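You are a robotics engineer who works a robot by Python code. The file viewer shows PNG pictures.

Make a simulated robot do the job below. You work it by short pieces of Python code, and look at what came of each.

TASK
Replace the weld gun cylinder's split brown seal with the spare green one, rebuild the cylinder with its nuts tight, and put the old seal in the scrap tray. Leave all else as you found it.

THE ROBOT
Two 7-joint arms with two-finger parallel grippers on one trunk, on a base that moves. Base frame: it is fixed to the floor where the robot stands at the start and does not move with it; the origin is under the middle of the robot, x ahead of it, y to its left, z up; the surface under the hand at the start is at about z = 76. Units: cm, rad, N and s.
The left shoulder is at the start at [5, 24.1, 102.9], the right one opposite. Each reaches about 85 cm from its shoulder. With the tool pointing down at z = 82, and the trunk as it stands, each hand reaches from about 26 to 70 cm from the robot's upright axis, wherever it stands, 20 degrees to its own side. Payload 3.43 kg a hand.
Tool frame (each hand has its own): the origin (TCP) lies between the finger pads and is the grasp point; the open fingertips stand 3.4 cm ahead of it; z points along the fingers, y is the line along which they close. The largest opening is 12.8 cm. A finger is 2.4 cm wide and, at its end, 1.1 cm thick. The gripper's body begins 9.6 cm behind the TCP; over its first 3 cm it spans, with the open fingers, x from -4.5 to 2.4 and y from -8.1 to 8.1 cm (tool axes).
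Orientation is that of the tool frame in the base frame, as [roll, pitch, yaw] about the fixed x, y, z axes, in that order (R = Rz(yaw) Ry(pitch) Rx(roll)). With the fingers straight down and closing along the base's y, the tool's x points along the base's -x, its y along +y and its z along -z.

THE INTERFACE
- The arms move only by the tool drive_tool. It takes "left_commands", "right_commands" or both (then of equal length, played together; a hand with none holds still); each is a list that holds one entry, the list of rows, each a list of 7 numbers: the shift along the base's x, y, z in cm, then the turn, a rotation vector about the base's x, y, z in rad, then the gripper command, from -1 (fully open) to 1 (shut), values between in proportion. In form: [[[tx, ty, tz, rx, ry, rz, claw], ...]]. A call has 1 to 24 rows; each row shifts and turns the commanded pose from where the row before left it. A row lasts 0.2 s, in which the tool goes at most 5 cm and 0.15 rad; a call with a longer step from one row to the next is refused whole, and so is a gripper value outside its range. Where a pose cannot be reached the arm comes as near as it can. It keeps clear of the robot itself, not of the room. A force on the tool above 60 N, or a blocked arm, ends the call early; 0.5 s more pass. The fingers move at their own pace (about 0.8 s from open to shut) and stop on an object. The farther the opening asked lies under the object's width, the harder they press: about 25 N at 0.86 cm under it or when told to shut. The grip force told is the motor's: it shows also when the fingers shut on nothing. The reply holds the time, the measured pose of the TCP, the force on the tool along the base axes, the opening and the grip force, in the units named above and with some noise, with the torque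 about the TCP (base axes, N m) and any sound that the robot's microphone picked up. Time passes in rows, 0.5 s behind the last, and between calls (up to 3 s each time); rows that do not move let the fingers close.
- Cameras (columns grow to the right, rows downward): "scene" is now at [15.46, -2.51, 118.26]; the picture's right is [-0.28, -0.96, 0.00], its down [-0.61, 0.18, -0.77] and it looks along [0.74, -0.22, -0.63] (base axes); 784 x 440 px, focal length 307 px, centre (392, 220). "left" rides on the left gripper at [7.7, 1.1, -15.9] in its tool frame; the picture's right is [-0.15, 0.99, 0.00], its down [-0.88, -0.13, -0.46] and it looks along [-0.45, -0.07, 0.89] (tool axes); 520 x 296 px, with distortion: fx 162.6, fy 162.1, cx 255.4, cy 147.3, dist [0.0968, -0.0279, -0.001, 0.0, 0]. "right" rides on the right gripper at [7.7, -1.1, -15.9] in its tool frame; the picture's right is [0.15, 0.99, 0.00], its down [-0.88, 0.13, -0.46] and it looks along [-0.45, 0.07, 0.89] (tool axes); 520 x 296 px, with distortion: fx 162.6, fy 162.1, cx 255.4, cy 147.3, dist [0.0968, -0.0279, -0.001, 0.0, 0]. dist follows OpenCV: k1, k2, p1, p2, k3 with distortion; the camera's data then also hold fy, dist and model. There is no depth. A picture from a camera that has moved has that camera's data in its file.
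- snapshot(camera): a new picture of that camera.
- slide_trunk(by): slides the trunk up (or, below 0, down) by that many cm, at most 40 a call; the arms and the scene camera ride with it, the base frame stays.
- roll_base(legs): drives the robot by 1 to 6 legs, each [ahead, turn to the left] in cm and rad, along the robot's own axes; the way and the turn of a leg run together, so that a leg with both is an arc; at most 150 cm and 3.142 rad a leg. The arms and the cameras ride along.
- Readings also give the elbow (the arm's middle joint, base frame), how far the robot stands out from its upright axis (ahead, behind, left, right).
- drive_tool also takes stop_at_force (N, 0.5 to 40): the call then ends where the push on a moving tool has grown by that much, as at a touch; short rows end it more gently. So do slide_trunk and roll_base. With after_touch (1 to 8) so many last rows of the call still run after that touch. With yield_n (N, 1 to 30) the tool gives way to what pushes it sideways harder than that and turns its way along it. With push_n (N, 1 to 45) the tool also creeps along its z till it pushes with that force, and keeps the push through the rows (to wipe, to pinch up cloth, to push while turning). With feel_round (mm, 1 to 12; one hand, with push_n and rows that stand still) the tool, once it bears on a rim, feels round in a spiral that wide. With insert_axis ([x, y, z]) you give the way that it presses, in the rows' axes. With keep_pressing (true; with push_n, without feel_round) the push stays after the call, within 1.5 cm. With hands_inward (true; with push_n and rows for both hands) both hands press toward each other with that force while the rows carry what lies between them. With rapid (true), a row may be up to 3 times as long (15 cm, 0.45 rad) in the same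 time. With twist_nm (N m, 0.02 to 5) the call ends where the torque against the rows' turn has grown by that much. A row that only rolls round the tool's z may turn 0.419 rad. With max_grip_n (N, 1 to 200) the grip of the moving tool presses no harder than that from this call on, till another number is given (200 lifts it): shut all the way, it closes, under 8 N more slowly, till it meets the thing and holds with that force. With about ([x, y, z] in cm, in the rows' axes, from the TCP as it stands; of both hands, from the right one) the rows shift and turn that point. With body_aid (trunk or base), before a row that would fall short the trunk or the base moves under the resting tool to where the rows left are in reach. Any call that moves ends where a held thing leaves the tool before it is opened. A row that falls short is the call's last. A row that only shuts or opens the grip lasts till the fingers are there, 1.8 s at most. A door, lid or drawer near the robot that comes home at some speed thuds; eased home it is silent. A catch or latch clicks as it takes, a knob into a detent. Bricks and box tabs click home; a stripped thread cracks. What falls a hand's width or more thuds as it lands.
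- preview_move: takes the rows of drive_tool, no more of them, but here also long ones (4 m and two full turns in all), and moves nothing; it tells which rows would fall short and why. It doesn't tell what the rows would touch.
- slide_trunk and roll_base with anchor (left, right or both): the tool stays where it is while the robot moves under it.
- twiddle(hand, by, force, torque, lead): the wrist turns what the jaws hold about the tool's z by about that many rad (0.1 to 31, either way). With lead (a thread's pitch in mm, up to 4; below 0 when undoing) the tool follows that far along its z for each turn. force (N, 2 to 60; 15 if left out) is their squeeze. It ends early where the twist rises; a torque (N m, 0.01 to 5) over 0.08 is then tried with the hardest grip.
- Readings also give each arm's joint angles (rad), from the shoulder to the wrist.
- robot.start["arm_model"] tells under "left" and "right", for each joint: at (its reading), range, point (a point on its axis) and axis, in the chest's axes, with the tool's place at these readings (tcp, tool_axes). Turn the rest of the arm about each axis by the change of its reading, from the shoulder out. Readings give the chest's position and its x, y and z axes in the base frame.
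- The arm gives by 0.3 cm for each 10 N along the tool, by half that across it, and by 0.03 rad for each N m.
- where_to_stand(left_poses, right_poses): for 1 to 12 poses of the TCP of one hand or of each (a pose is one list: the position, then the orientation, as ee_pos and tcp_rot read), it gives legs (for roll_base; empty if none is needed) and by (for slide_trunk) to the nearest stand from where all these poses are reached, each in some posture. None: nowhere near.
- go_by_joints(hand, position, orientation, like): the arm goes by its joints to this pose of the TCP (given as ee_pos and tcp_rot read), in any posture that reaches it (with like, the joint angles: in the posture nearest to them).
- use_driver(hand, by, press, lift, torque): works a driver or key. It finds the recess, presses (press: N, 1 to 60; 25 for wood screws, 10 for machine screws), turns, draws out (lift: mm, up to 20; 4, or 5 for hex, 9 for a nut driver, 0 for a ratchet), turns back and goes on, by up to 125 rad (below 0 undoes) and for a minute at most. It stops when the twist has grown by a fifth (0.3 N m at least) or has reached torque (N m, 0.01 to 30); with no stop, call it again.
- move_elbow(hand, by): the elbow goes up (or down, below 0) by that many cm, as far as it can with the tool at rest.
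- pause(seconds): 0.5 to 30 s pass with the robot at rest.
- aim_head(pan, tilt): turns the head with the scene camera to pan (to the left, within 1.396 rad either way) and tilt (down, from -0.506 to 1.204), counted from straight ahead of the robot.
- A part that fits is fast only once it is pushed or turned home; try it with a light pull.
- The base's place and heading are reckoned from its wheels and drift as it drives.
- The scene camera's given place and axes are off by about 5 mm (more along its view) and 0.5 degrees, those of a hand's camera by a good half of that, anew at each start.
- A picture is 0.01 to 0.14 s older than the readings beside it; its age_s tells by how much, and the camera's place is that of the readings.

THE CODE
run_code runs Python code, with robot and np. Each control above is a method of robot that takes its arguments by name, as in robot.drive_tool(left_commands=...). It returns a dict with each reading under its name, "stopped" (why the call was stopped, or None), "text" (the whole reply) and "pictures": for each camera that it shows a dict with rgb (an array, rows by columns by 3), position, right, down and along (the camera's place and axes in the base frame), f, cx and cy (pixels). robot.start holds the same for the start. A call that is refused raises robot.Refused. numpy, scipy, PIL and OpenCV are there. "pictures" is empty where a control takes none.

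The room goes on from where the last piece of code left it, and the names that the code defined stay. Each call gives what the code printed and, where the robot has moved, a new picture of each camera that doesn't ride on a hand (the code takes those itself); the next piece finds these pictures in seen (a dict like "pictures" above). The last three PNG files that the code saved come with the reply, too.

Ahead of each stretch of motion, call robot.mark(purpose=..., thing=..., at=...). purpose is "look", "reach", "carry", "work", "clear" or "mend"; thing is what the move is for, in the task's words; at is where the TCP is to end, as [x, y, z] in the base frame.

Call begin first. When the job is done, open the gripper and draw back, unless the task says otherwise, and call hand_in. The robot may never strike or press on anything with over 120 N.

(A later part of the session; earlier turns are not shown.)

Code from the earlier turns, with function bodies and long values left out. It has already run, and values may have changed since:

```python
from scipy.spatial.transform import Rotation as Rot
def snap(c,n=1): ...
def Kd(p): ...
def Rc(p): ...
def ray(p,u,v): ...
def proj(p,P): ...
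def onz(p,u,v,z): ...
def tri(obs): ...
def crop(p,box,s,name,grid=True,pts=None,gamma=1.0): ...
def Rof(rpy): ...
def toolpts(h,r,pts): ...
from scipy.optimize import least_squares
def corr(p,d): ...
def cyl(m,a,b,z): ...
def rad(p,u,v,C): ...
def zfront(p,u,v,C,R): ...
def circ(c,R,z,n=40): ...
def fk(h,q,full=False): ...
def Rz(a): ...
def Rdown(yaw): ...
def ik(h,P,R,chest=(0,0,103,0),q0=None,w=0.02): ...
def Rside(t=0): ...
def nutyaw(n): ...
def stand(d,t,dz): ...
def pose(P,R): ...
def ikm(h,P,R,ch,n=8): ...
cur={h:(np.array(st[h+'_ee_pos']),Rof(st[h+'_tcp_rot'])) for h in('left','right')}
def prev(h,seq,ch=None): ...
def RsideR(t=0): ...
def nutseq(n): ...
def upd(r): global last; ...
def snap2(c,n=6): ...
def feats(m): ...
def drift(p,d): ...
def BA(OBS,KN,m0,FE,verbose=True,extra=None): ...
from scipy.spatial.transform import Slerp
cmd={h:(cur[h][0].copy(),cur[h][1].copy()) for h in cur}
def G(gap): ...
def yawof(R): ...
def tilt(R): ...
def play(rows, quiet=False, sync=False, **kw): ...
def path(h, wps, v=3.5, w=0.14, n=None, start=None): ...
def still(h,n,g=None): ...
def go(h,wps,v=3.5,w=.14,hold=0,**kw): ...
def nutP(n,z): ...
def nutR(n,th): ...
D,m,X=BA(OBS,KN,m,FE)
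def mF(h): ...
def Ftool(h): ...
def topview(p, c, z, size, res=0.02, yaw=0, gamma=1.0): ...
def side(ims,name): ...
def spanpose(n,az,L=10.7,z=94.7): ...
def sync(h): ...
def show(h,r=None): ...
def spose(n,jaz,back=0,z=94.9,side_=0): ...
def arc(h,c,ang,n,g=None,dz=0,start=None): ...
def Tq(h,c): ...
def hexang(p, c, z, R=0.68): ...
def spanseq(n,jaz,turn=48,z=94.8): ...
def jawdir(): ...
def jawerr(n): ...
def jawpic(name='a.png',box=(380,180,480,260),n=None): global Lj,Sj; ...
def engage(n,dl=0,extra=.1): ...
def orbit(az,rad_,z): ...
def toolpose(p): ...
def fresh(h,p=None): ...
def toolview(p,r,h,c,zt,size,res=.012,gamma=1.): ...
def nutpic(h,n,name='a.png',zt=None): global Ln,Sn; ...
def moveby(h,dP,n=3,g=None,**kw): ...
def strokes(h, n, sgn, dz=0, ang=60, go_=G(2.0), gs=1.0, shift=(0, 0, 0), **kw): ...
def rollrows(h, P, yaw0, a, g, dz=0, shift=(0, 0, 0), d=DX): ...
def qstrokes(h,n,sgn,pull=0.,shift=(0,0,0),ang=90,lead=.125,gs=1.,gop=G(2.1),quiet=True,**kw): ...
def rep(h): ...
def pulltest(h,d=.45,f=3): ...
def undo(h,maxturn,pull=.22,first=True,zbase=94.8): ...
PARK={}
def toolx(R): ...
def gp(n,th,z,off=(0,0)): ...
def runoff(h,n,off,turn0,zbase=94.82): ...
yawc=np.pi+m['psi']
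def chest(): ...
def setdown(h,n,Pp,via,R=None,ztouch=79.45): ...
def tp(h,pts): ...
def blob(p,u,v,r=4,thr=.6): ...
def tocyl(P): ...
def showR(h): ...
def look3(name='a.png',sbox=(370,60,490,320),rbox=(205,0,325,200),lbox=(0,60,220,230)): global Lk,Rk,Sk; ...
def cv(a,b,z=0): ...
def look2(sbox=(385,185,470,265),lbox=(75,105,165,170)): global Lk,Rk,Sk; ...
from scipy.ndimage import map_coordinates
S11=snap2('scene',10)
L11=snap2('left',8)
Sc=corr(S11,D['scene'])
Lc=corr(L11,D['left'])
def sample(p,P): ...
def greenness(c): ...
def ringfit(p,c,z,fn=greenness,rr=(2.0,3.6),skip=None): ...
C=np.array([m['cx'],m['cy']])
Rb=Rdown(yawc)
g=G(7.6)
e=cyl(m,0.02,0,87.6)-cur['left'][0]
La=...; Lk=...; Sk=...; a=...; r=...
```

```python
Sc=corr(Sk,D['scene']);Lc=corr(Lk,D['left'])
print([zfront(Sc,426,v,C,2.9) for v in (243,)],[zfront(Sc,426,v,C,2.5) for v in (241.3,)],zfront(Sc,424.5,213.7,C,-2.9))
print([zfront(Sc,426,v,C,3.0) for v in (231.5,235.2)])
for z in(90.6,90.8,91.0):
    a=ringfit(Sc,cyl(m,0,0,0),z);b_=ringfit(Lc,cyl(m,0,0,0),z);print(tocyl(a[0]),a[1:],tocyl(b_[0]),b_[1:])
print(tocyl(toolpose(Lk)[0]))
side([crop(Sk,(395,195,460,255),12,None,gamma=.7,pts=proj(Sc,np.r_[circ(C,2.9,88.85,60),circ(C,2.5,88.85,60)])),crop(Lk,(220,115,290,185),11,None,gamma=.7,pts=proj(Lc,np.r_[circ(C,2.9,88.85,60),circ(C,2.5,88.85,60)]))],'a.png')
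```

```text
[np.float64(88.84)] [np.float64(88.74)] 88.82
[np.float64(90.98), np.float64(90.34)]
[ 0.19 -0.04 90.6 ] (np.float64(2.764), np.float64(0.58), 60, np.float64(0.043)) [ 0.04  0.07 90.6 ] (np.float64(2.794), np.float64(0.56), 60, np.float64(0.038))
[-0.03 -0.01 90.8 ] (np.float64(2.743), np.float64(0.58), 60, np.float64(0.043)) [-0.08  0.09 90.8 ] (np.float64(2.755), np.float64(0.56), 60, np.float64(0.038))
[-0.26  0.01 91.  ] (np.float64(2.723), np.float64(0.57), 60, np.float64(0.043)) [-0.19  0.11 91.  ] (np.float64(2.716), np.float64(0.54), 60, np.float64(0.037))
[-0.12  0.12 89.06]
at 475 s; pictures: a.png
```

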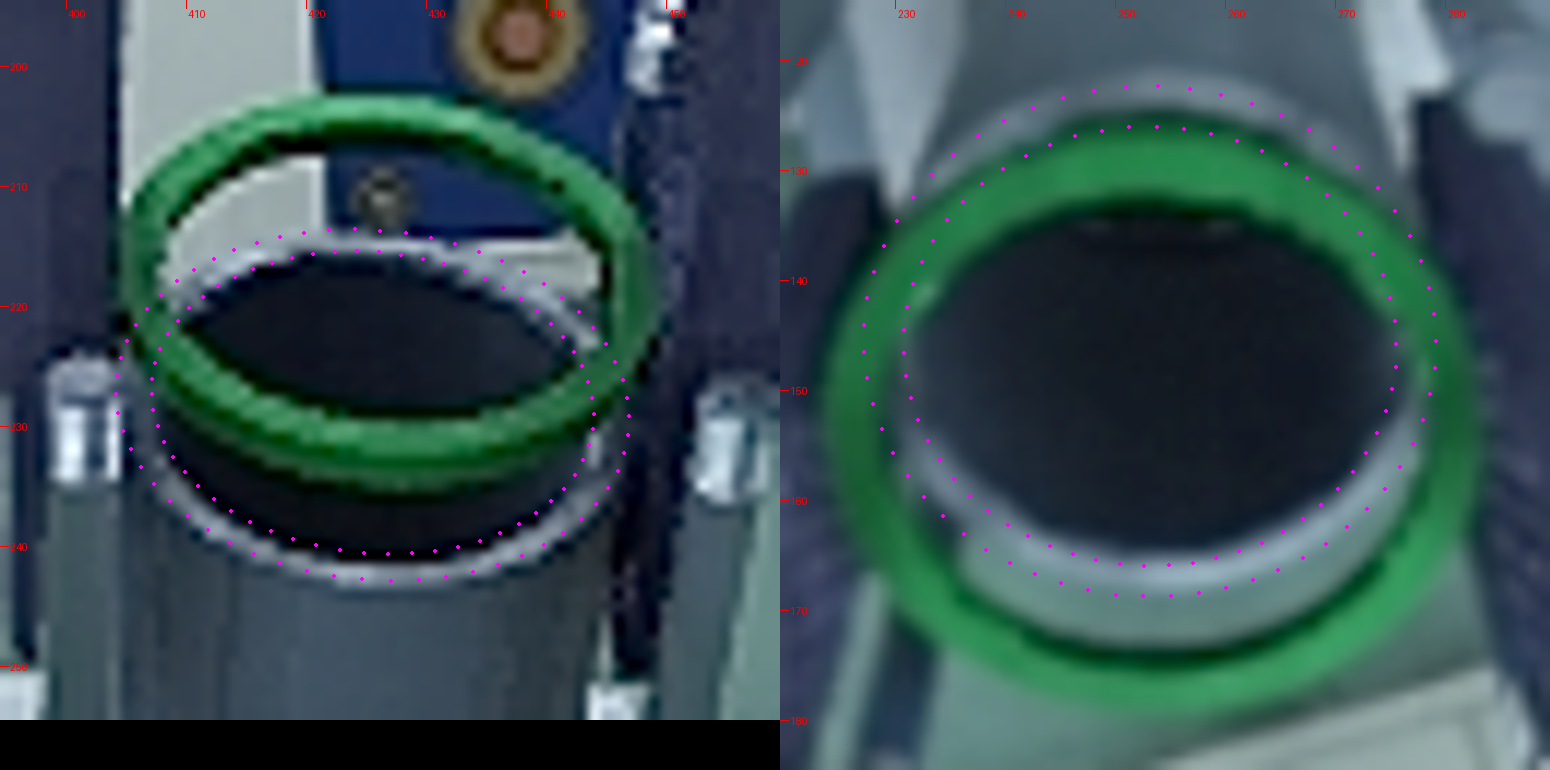

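```python
robot.mark(purpose='mend',thing='upper seal',at=[float(x) for x in cyl(m,0,0,92.2)])
r=play({'left':[[0,0,-.4,0,0,0,1.]]*3+[[0,0,-.15,0,0,0,1.]]*2},quiet=True,stop_at_force=3);showR('left')
g=G(6.7);r=play({'left':still('left',1,g)},quiet=True)
fresh('left');dz=92.2-cur['left'][0][2]
r=go('left',[(cmd['left'][0]+[0,0,dz],Rb,g)],v=1.8,quiet=True)
La=fresh('left');print(tocyl(cur['left'][0]));a=ringfit(corr(La,D['left']),cyl(m,0,0,0),89.2);print(tocyl(a[0]),a[1:])
e=np.r_[(a[0]-cur['left'][0])[:2],92.2-cur['left'][0][2]]
r=play({'left':[[*e,0,0,0,G(6.3)]]+still('left',3,1.)},quiet=True);showR('left')
La=snap2('left',4);Sa=snap2('scene',3);TOP0=dict(cmd=(cmd['left'][0].copy(),cmd['left'][1].copy()),rd=cur['left'],cam=toolpose(La),pic=La);print(tocyl(TOP0['cam'][0]))
side([crop(Sa,(385,195,470,255),10,None,gamma=.7),crop(La,(210,105,300,175),9,None,gamma=.7)],'a.png')
```

```text
t476.6 l cyl[ 0.09  0.05 87.56] dP[ 0.09 -0.    0.22] dR[-0.15  0.23 -0.  ] Fcyl[0.44 1.55 0.2 ] Mcyl[ 0.01 -0.01  0.04] gap5.86 gf24.9  
[-0.03  0.07 92.16]
[ 0.04  0.02 89.2 ] (np.float64(2.754), np.float64(0.56), 60, np.float64(0.022))
t480.5 l cyl[ 0.02  0.04 92.1 ] dP[-0.05  0.04  0.11] dR[-0.26  0.11 -0.  ] Fcyl[-0.36  0.46  0.36] Mcyl[-0.04  0.    0.  ] gap5.85 gf24.7  
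[ 0.03  0.1  92.28]
at 480 s; pictures: scene, a.png
```

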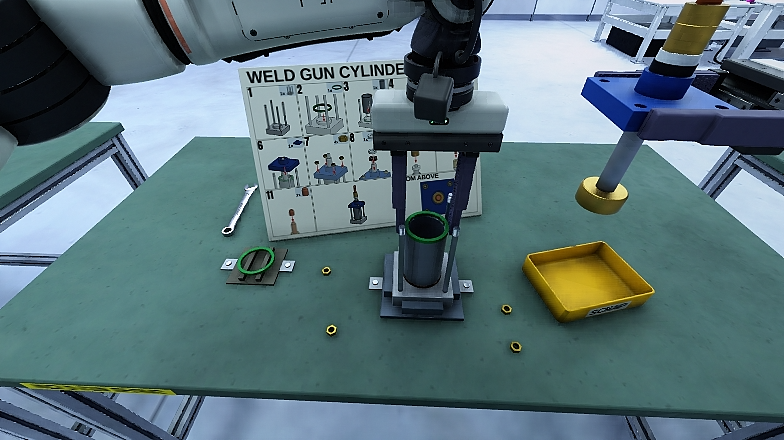

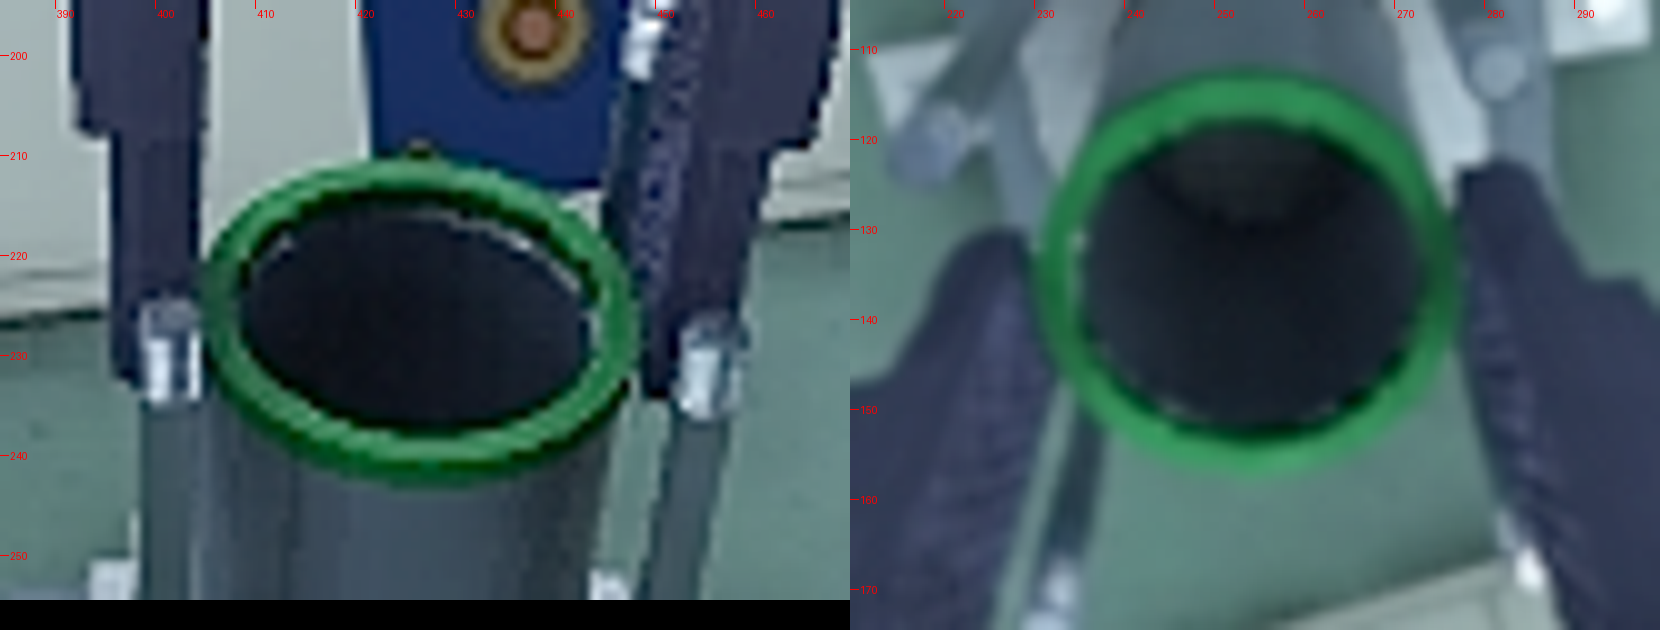

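```python
robot.mark(purpose='carry',thing='upper seal',at=[float(x) for x in cyl(m,-11,20.5,79.5)])
P=cmd['left'][0]
def setdown(h,n,Pp,via,R=None,ztouch=79.45,v=3.5,f=2.5):
    R0=cmd[h][1];R=R0 if R is None else R
    fr=Slerp([0,len(via)],Rot.from_matrix(np.array([R0,R])))
    r=go(h,[(w,fr(i).as_matrix(),1.) for i,w in enumerate(via)]+[(np.r_[Pp[:2],ztouch+2.5],R,1.),(np.r_[Pp[:2],ztouch+.55],R,1.)],v=v,quiet=True);showR(h)
    r=play({h:[[0,0,-.12,0,0,0,1.]]*9},stop_at_force=f,quiet=True);showR(h)
    p=snap2(h,2);PARK[n]=dict(pose=toolpose(p),rd=cur[h],pic=p)
    return r
r=setdown('left','top',cyl(m,-11,20.5,0),[P+[0,0,2],P+[0,0,4.6],cyl(m,-3,6,97.3),cyl(m,-9.5,18,91)],v=3)
crop(PARK['top']['pic'],(200,95,310,185),9,'a.png')
```

```text
t483.7 l cyl[-11.05  20.56  79.95] dP[-0.05  0.06 -0.05] dR[-0.26  0.11  0.11] Fcyl[-1.07  0.15 -0.4 ] Mcyl[0.01 0.   0.  ] gap5.85 gf25.2  
t485.7 l cyl[-11.    20.46  79.43] dP[0. 0. 0.] dR[0. 0. 0.] Fcyl[-1.62  0.32  0.9 ] Mcyl[0.08 0.01 0.07] gap5.85 gf25.2 stopped in row 7 (left hand): the force on the tool changed by as much as was as
at 486 s; pictures: scene, a.png
```

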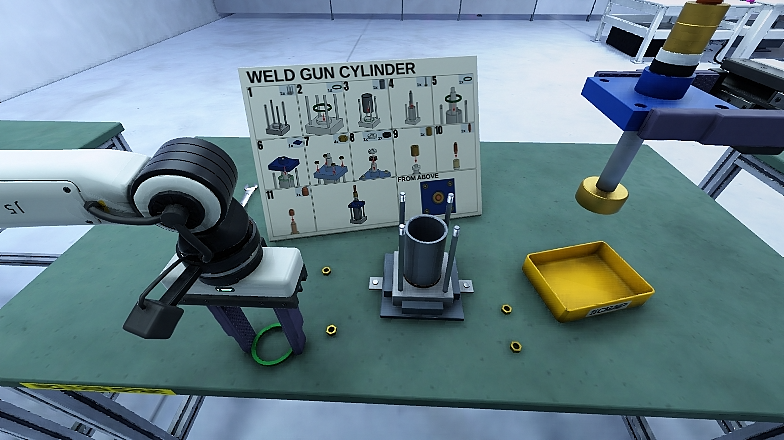

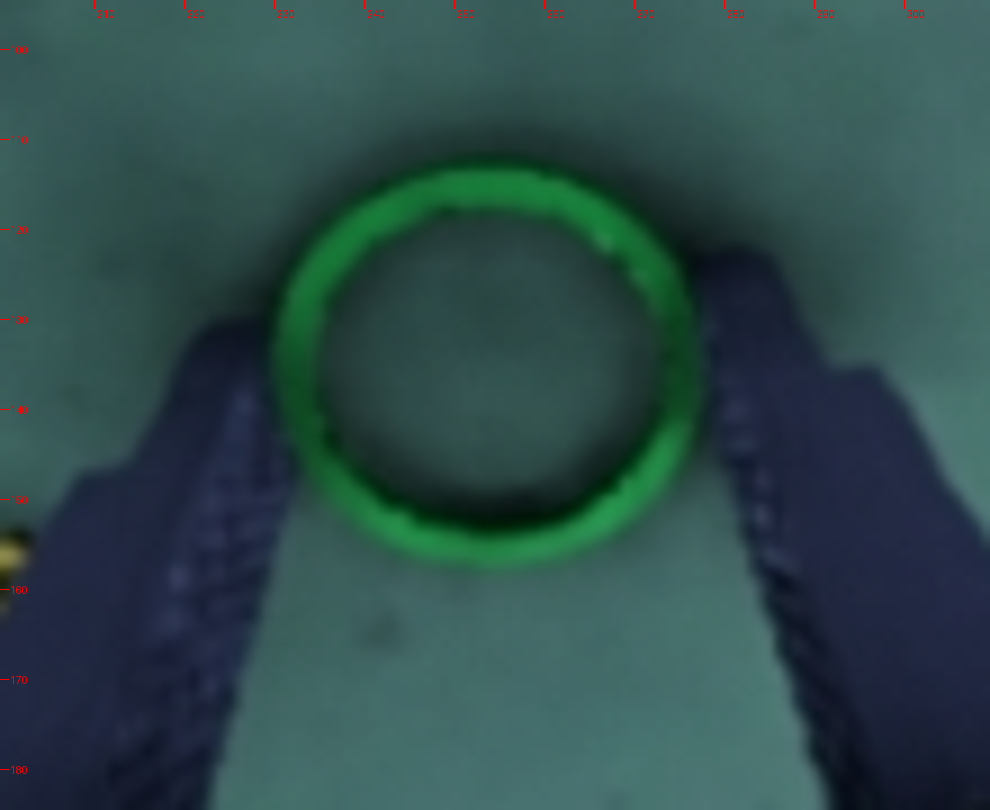

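```python
robot.mark(purpose='clear',thing='upper seal',at=[float(x) for x in cyl(m,-11,20.5,82)])
g=G(7.0);r=play({'left':still('left',1,g)},quiet=True)
robot.mark(purpose='reach',thing='barrel',at=[float(x) for x in cyl(m,0,0,87.5)])
P=cmd['left'][0];g2=G(7.5)
r=go('left',[(P+[0,0,2.5],Rb,g),(cyl(m,-7,16,93),Rb,g2),(cyl(m,-1.5,5,97.6),Rb,g2),(cyl(m,0,.3,96.8),Rb,g2),(cyl(m,0,0,93.5),Rb,g2),(cyl(m,0,0.03,87.5),Rb,G(7.0))],v=3,quiet=True);showR('left')
if not r['stopped']:
    r=play({'left':[[0,0,0,0,0,0,G(6.1)]]+still('left',3,1.)},quiet=True);showR('left')
    La=snap2('left',4);BAR0=dict(cmd=(cmd['left'][0].copy(),cmd['left'][1].copy()),rd=cur['left'],cam=toolpose(La),pic=La,S=snap2('scene',3));print(tocyl(BAR0['cam'][0]))
    robot.mark(purpose='carry',thing='barrel',at=[float(x) for x in cyl(m,-10,29.5,83.8)])
    r=play({'left':[[0,0,.3,0,0,0,1.]]*6+still('left',3)},quiet=True,stop_at_force=15);showR('left')
    Sk=snap2('scene',3);Lk=snap2('left',3)
    side([crop(Sk,(375,195,475,320),8,None,gamma=.7),crop(Lk,(205,90,305,200),8,None,gamma=.7)],'a.png')
```

```text
t490.3 l cyl[-0.02  0.07 87.46] dP[-0.02  0.04 -0.04] dR[-0.15 -0.17  0.34] Fcyl[-0.58  0.27 -0.8 ] Mcyl[ 0.02 -0.   -0.01] gap7.05 gf0.1  
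t491.6 l cyl[-0.07  0.02 87.55] dP[-0.07 -0.01  0.05] dR[-0.15 -0.    0.23] Fcyl[ 0.02 -0.14 -0.09] Mcyl[ 0.03 -0.04  0.01] gap5.76 gf25.3  
[-0.12  0.17 87.7 ]
t493.6 l cyl[ 0.09  0.11 89.27] dP[ 0.09  0.08 -0.03] dR[-0.15 -0.    0.23] Fcyl[-0.12 -0.21 -1.39] Mcyl[ 0.04 -0.05 -0.05] gap5.76 gf24.9
at 494 s; pictures: scene, a.png
```

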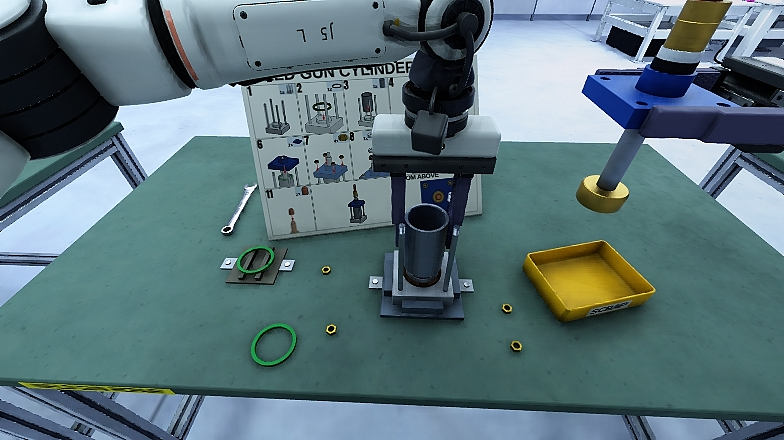

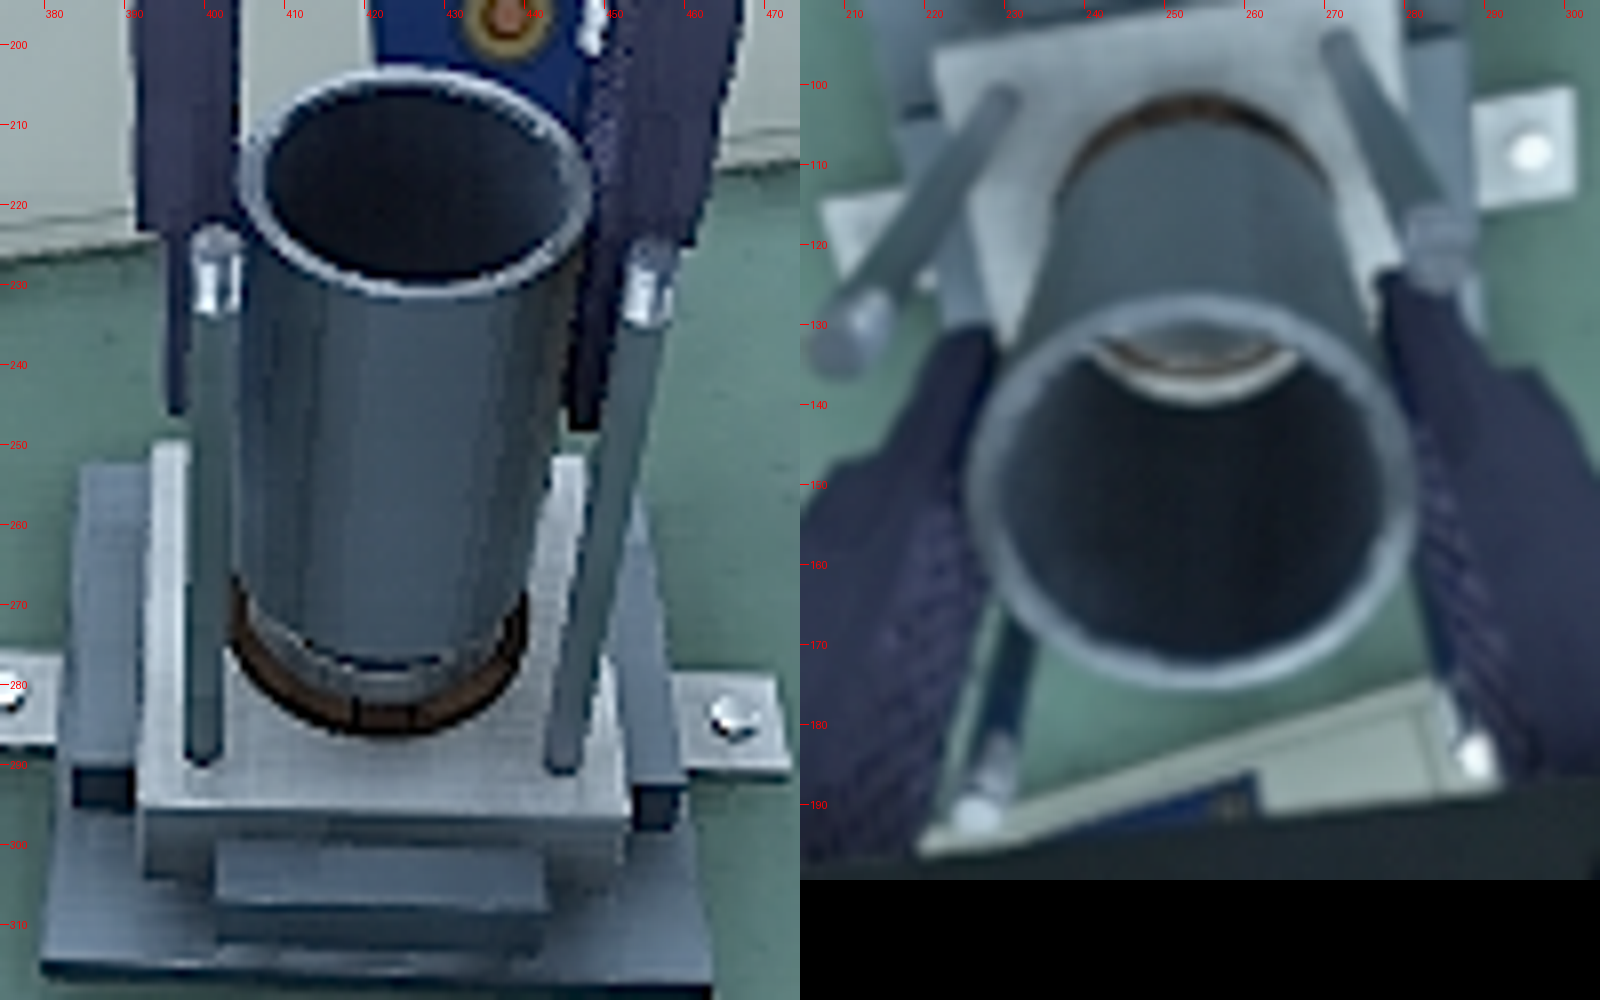

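```python
BAR1=dict(cmd=(cmd['left'][0].copy(),cmd['left'][1].copy()),rd=cur['left'],cam=toolpose(Lk),pic=Lk,S=Sk)
P=cmd['left'][0]
r=setdown('left','barrel',cyl(m,-10,29.5,0),[cyl(m,0,0.05,95),cyl(m,0,0.05,101.1),cyl(m,-1,5,101.5),cyl(m,-4,13,100),cyl(m,-9.3,27,93)],ztouch=83.9,v=3,f=3)
S12=snap2('scene',6)
crop(S12,(380,235,470,310),13,'a.png',gamma=.7)
```

```text
t497.7 l cyl[-10.15  29.46  84.44] dP[-0.15 -0.04 -0.01] dR[-0.15  0.11  0.11] Fcyl[ 0.19 -0.36 -1.4 ] Mcyl[ 0.02 -0.04  0.01] gap5.76 gf25.0  
t500.0 l cyl[-10.07  29.51  83.62] dP[0. 0. 0.] dR[0. 0. 0.] Fcyl[ 0.15  0.24 -1.  ] Mcyl[ 0.02 -0.05 -0.02] gap5.76 gf25.3 stopped in row 9 (left hand): the force on the tool changed by as much as was as
at 500 s; pictures: scene, a.png
```

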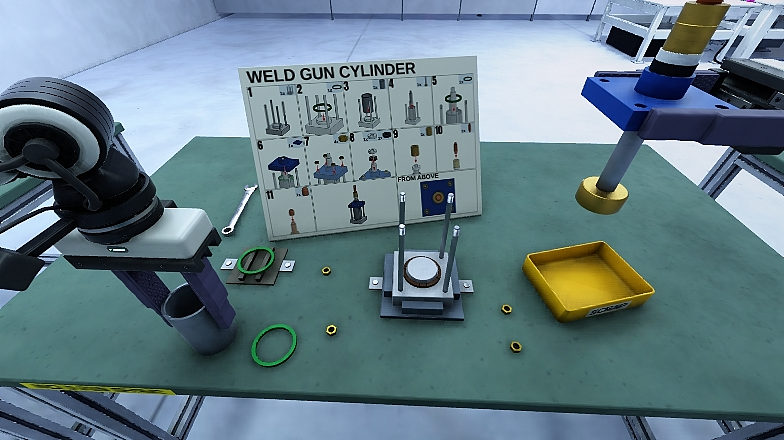

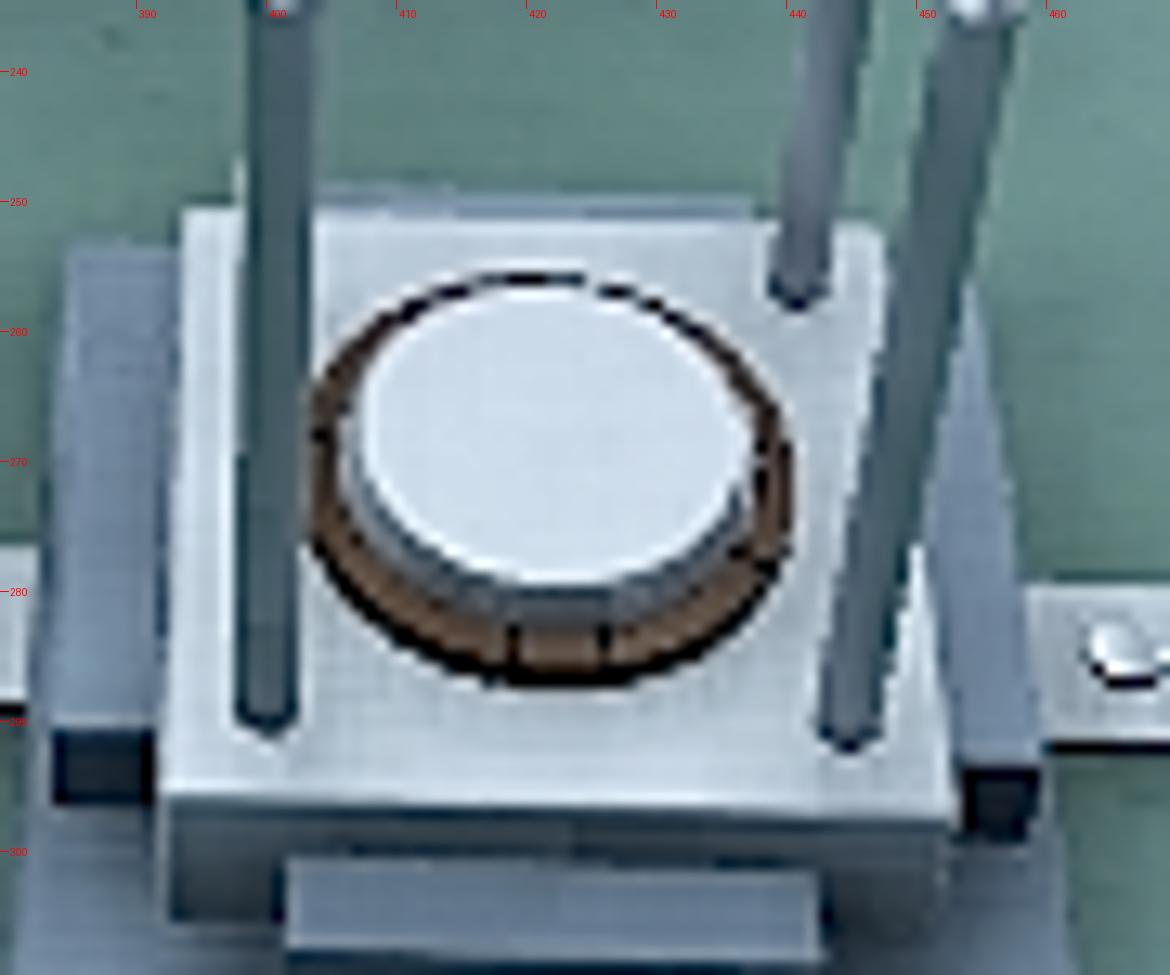

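```python
robot.mark(purpose='clear',thing='barrel',at=[float(x) for x in cyl(m,-10,29.5,89.5)])
g=G(7.2);r=play({'left':[[0,0,-.03,0,0,0,G(5.9)],[0,0,0,0,0,0,g]]},quiet=True)
robot.mark(purpose='reach',thing='brown seal',at=[float(x) for x in cyl(m,0,0,82.8)])
P=cmd['left'][0]
r=go('left',[(P+[0,0,3.5],Rb,g),(P+[0,0,6.2],Rb,g),(cyl(m,-4,21,90.5),Rb,g),(cyl(m,0,11,88.5),Rb,g),(cyl(m,0,2,86.5),Rb,g),(cyl(m,0,0,84.8),Rb,g)],v=3,quiet=True);showR('left')
La=fresh('left',snap2('left',4));print(tocyl(cur['left'][0]));Sa=snap2('scene',3)
brown=lambda c:2.5*(c[...,0]-c[...,2])
dark=lambda c:-c.mean(-1)
for z in (79.6,79.8): 
    a=ringfit(corr(La,D['left']),cyl(m,0,0,0),z,brown,(2.2,3.3));b_=ringfit(corr(S12,D['scene']),cyl(m,0,0,0),z,brown,(2.2,3.3));print(tocyl(a[0]),a[1:],tocyl(b_[0]),b_[1:])
topview(corr(La,D['left']),cyl(m,0,0,0),79.8,(11,12),.012,m['psi']).save('a.png')
```

```text
t504.2 l cyl[-0.13 -0.04 84.62] dP[-0.13 -0.04 -0.18] dR[ 0.03 -0.11 -0.29] Fcyl[-0.09  0.39 -0.5 ] Mcyl[ 0.01 -0.02 -0.05] gap7.15 gf0.0  
[-0.07  0.08 84.97]
[ 0.08  0.09 79.6 ] (np.float64(2.797), np.float64(0.48), 60, np.float64(0.026)) [ 0.12 -0.05 79.6 ] (np.float64(2.807), np.float64(0.46), 60, np.float64(0.05))
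[ 0.   0.1 79.8] (np.float64(2.77), np.float64(0.48), 60, np.float64(0.026)) [-0.04 -0.03 79.8 ] (np.float64(2.793), np.float64(0.46), 60, np.float64(0.05))
at 504 s; pictures: scene, a.png
```

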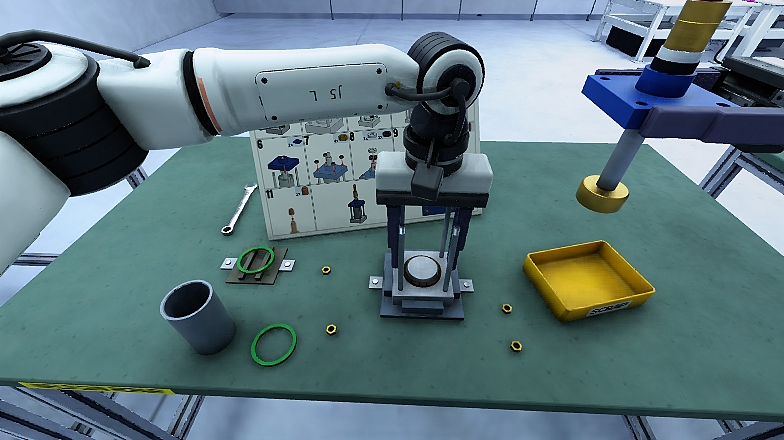

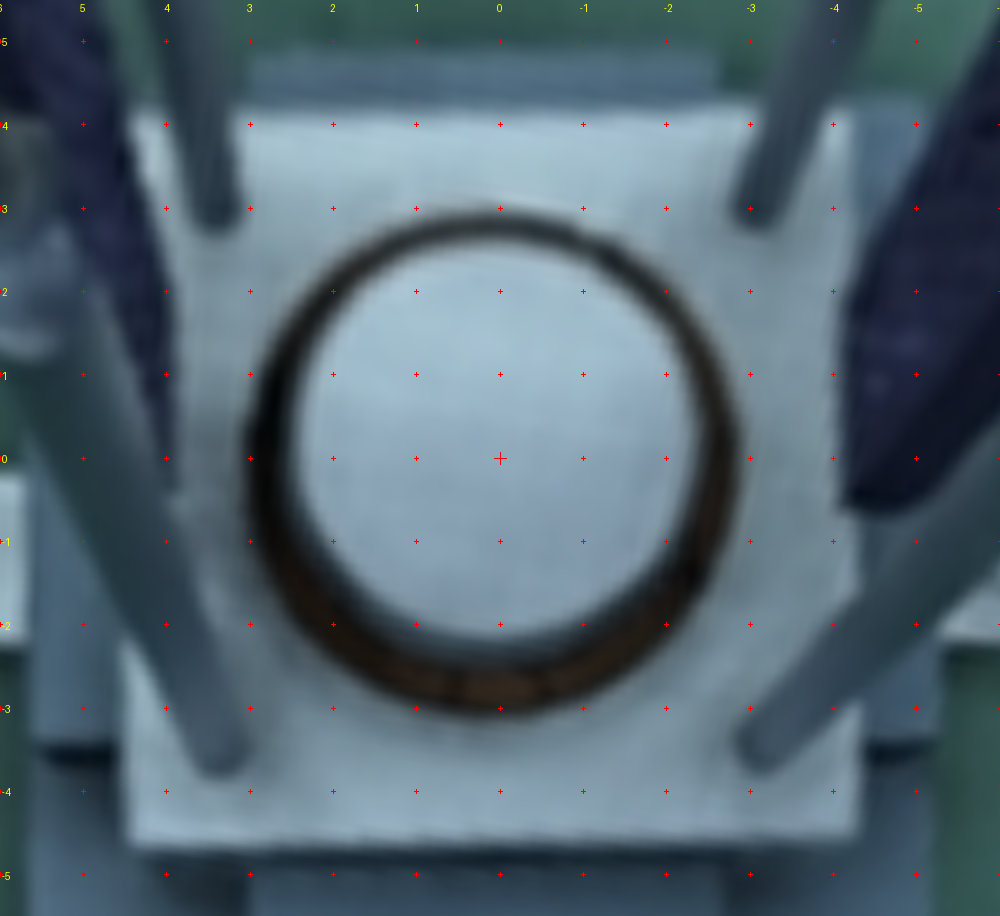

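```python
g=G(6.7)
rows=[list(cv(.03,0,-.55))+[0,0,.001,g]]*3+[[0,0,-.1,0,0,0,g]]*10
r=play({'left':rows},quiet=True,stop_at_force=3);showR('left')
if r['stopped']:
    r=play({'left':[[0,0,.02,0,0,0,G(6.2)]]+still('left',3,1.)},quiet=True);showR('left')
    La=snap2('left',4);LOW0=dict(cmd=(cmd['left'][0].copy(),cmd['left'][1].copy()),rd=cur['left'],cam=toolpose(La),pic=La,S=snap2('scene',3));print(tocyl(LOW0['cam'][0]))
    robot.mark(purpose='carry',thing='brown seal',at=[float(x) for x in cyl(m,-11.5,3,79.5)])
    r=play({'left':[[0,0,.25,0,0,0,1.]]*7+still('left',2)},quiet=True,stop_at_force=12);showR('left')
    Sk=snap2('scene',3);Lk=snap2('left',3)
    side([crop(Sk,(380,225,470,310),9,None,gamma=.7),crop(Lk,(210,90,300,175),9,None,gamma=.7)],'a.png')
```

```text
t506.7 l cyl[-0.02  0.   82.74] dP[0. 0. 0.] dR[0. 0. 0.] Fcyl[-0.94  1.31  2.3 ] Mcyl[-0.01  0.01  0.02] gap6.65 gf0.1 stopped in row 10 (left hand): the force on the tool changed by as much as was a 
t508.2 l cyl[ 0.07  0.01 82.89] dP[0.09 0.01 0.13] dR[ 0.11 -0.    0.23] Fcyl[-1.14  1.08  1.31] Mcyl[-0.02  0.03  0.01] gap5.85 gf25.5  
[-0.03  0.11 82.97]
t510.2 l cyl[ 0.19 -0.01 84.69] dP[ 0.21 -0.01  0.18] dR[ 0.29 -0.06  0.17] Fcyl[-0.34 -0.03  0.35] Mcyl[0.05 0.   0.03] gap5.85 gf25.2
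at 510 s; pictures: scene, a.png
```

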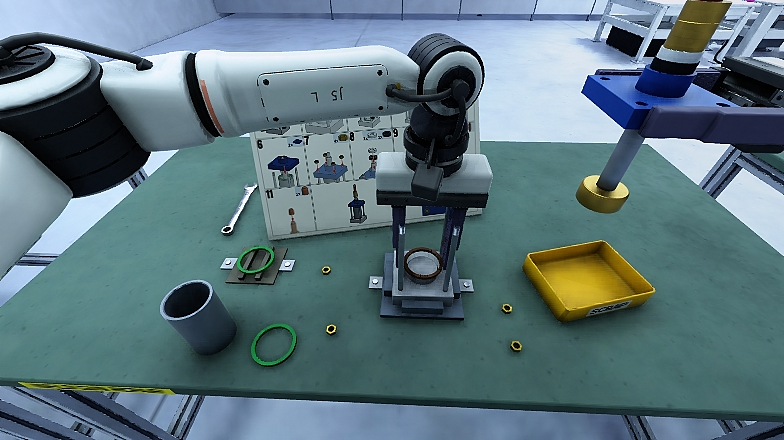

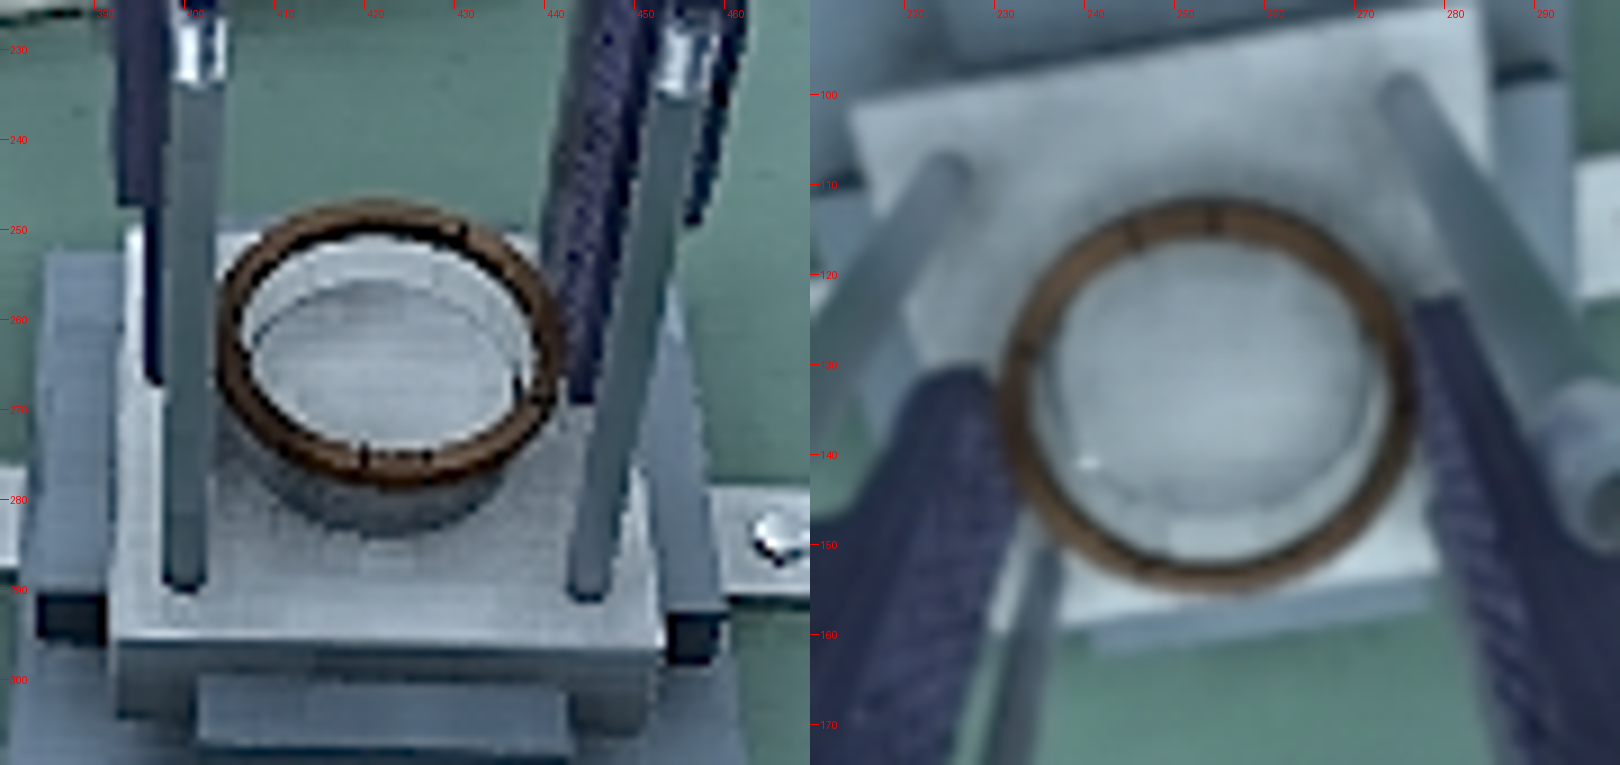

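```python
LOW1=dict(cmd=(cmd['left'][0].copy(),cmd['left'][1].copy()),rd=cur['left'],cam=toolpose(Lk),pic=Lk,S=Sk)
r=setdown('left','old',cyl(m,-11.3,2,0),[cyl(m,0,0.05,91),cyl(m,0,0.05,96.7),cyl(m,-4,.7,97.3),cyl(m,-9.5,1.7,95),cyl(m,-11.3,2,89)],v=3)
Sc=corr(snap2('scene',4),D['scene'])
for z in(77.3,77.5,77.7): a=ringfit(Sc,X['ring'],z);print(a[0],a[1:])
```

```text
t513.7 l cyl[-11.21   2.1   80.09] dP[0.09 0.1  0.09] dR[ 0.29 -0.06  0.17] Fcyl[ 0.44 -0.1  -0.6 ] Mcyl[ 0.01  0.   -0.02] gap5.79 gf23.8  
t515.8 l cyl[-11.18   1.98  79.47] dP[0. 0. 0.] dR[0. 0. 0.] Fcyl[-0.27  0.24  1.4 ] Mcyl[-0.05  0.05 -0.04] gap5.79 gf23.7 stopped in row 8 (left hand): the force on the tool changed by as much as was as 
[61.09 12.51 77.3 ] (np.float64(2.754), np.float64(0.56), 60, np.float64(0.019))
[60.89 12.43 77.5 ] (np.float64(2.74), np.float64(0.56), 60, np.float64(0.019))
[60.7  12.35 77.7 ] (np.float64(2.727), np.float64(0.56), 60, np.float64(0.019))
at 516 s; pictures: scene
```

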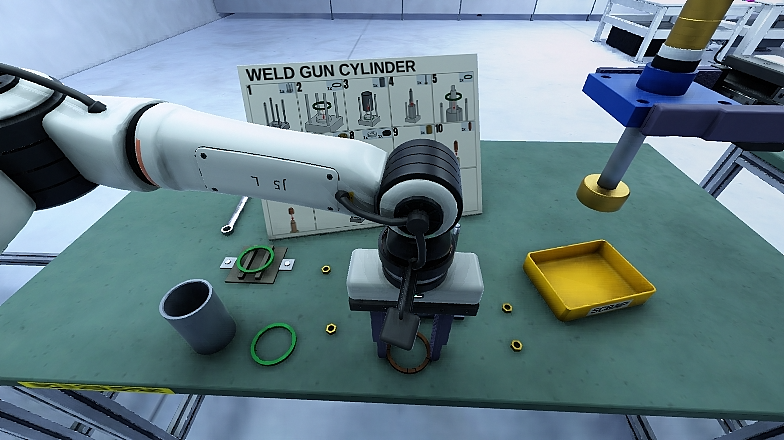

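```python
robot.mark(purpose='clear',thing='brown seal',at=[float(x) for x in cyl(m,-11.3,2,82)])
g=G(7.2);r=play({'left':still('left',1,g)},quiet=True)
Pg=np.array([61.03,12.5,80.4])
robot.mark(purpose='reach',thing='spare green seal',at=[float(x) for x in Pg])
P=cmd['left'][0]
r=go('left',[(P+[0,0,2.2],Rb,g),(cyl(m,-9,11,86),Rb,g),(cyl(m,0,21,87),Rb,g),(Pg+[0,0,4],Rb,g),(Pg+[0,0,1.6],Rb,g)],v=3.2,quiet=True);showR('left')
La=fresh('left',snap2('left',4));print(cur['left'][0]);Sa=snap2('scene',4)
for z in (77.2,77.4,77.6): 
    a=ringfit(corr(La,D['left']),Pg,z);b_=ringfit(corr(Sa,D['scene']),Pg,z);print(a[0],a[1:],b_[0],b_[1:])
topview(corr(La,D['left']),Pg,77.35,(11,14),.014,m['psi']).save('a.png')
```

```text
t519.9 l cyl[ 3.17 28.06 81.76] dP[ 0.09 -0.04 -0.24] dR[-0.15 -0.17  0.29] Fcyl[-0.63  0.05  0.3 ] Mcyl[ 0.01 -0.02  0.03] gap7.21 gf0.1  
[61.05 12.54 81.95]
[60.99 12.37 77.2 ] (np.float64(2.799), np.float64(0.59), 60, np.float64(0.012)) [61.18 12.57 77.2 ] (np.float64(2.743), np.float64(0.59), 60, np.float64(0.136))
[60.92 12.4  77.4 ] (np.float64(2.772), np.float64(0.58), 60, np.float64(0.012)) [60.99 12.49 77.4 ] (np.float64(2.729), np.float64(0.58), 60, np.float64(0.134))
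[60.85 12.44 77.6 ] (np.float64(2.745), np.float64(0.58), 60, np.float64(0.012)) [60.79 12.41 77.6 ] (np.float64(2.716), np.float64(0.58), 60, np.float64(0.132))
at 520 s; pictures: scene, a.png
```

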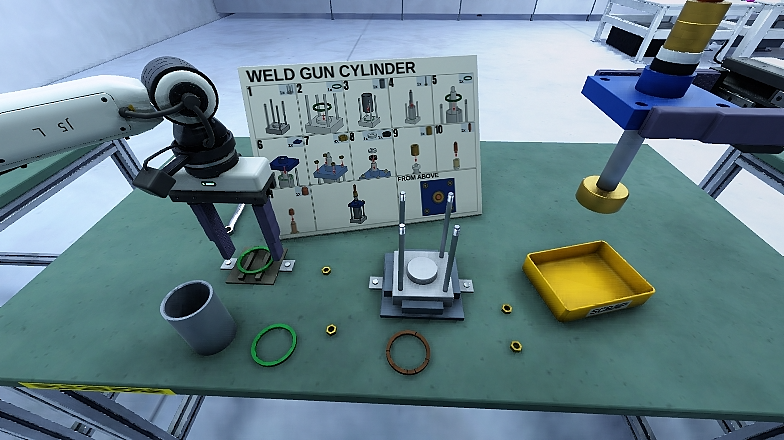

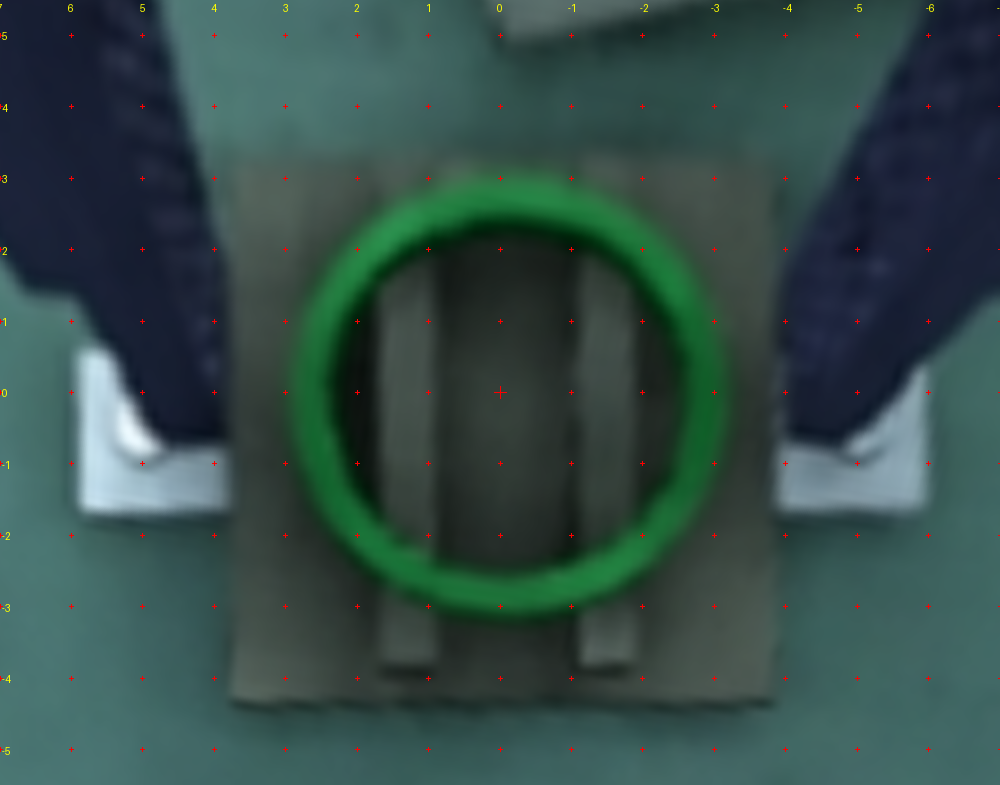

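```python
e=np.array([60.88,12.43,80.6])-cur['left'][0]
r=play({'left':[[*(e/3),0,0,0,G(6.8)]]*3},quiet=True,stop_at_force=4);fresh('left');print(cur['left'][0])
dz=80.6-cur['left'][0][2]
r=play({'left':[[0,0,dz,0,0,0,G(6.2)]]+still('left',3,1.)},quiet=True);showR('left')
La=fresh('left',snap2('left',4));print(cur['left'][0])
def inhand(p,zt):
    im,q=toolview(p,None,p['cam'],(0,0),zt,(1,1),.1);return ringfit(q,(0,0),-zt)
print(inhand(La,3.1),inhand(TOP0['pic'],3.1))
side([crop(p,(215,100,295,170),9,None,gamma=.7) for p in (La,LOW0['pic'])],'a.png')
```

```text
[60.86 12.44 80.73]
t522.4 l cyl[ 2.94 27.95 80.39] dP[-0.    0.   -0.13] dR[-0.26 -0.06  0.17] Fcyl[ 0.38 -0.13  0.36] Mcyl[ 0.03 -0.01  0.01] gap5.88 gf25.4  
[60.73 12.49 80.62]
(array([-0.08,  0.08, -3.1 ]), np.float64(2.783), np.float64(0.58), 60, np.float64(0.028)) (array([-0.09,  0.05, -3.1 ]), np.float64(2.776), np.float64(0.58), 60, np.float64(0.03))
at 522 s; pictures: scene, a.png
```

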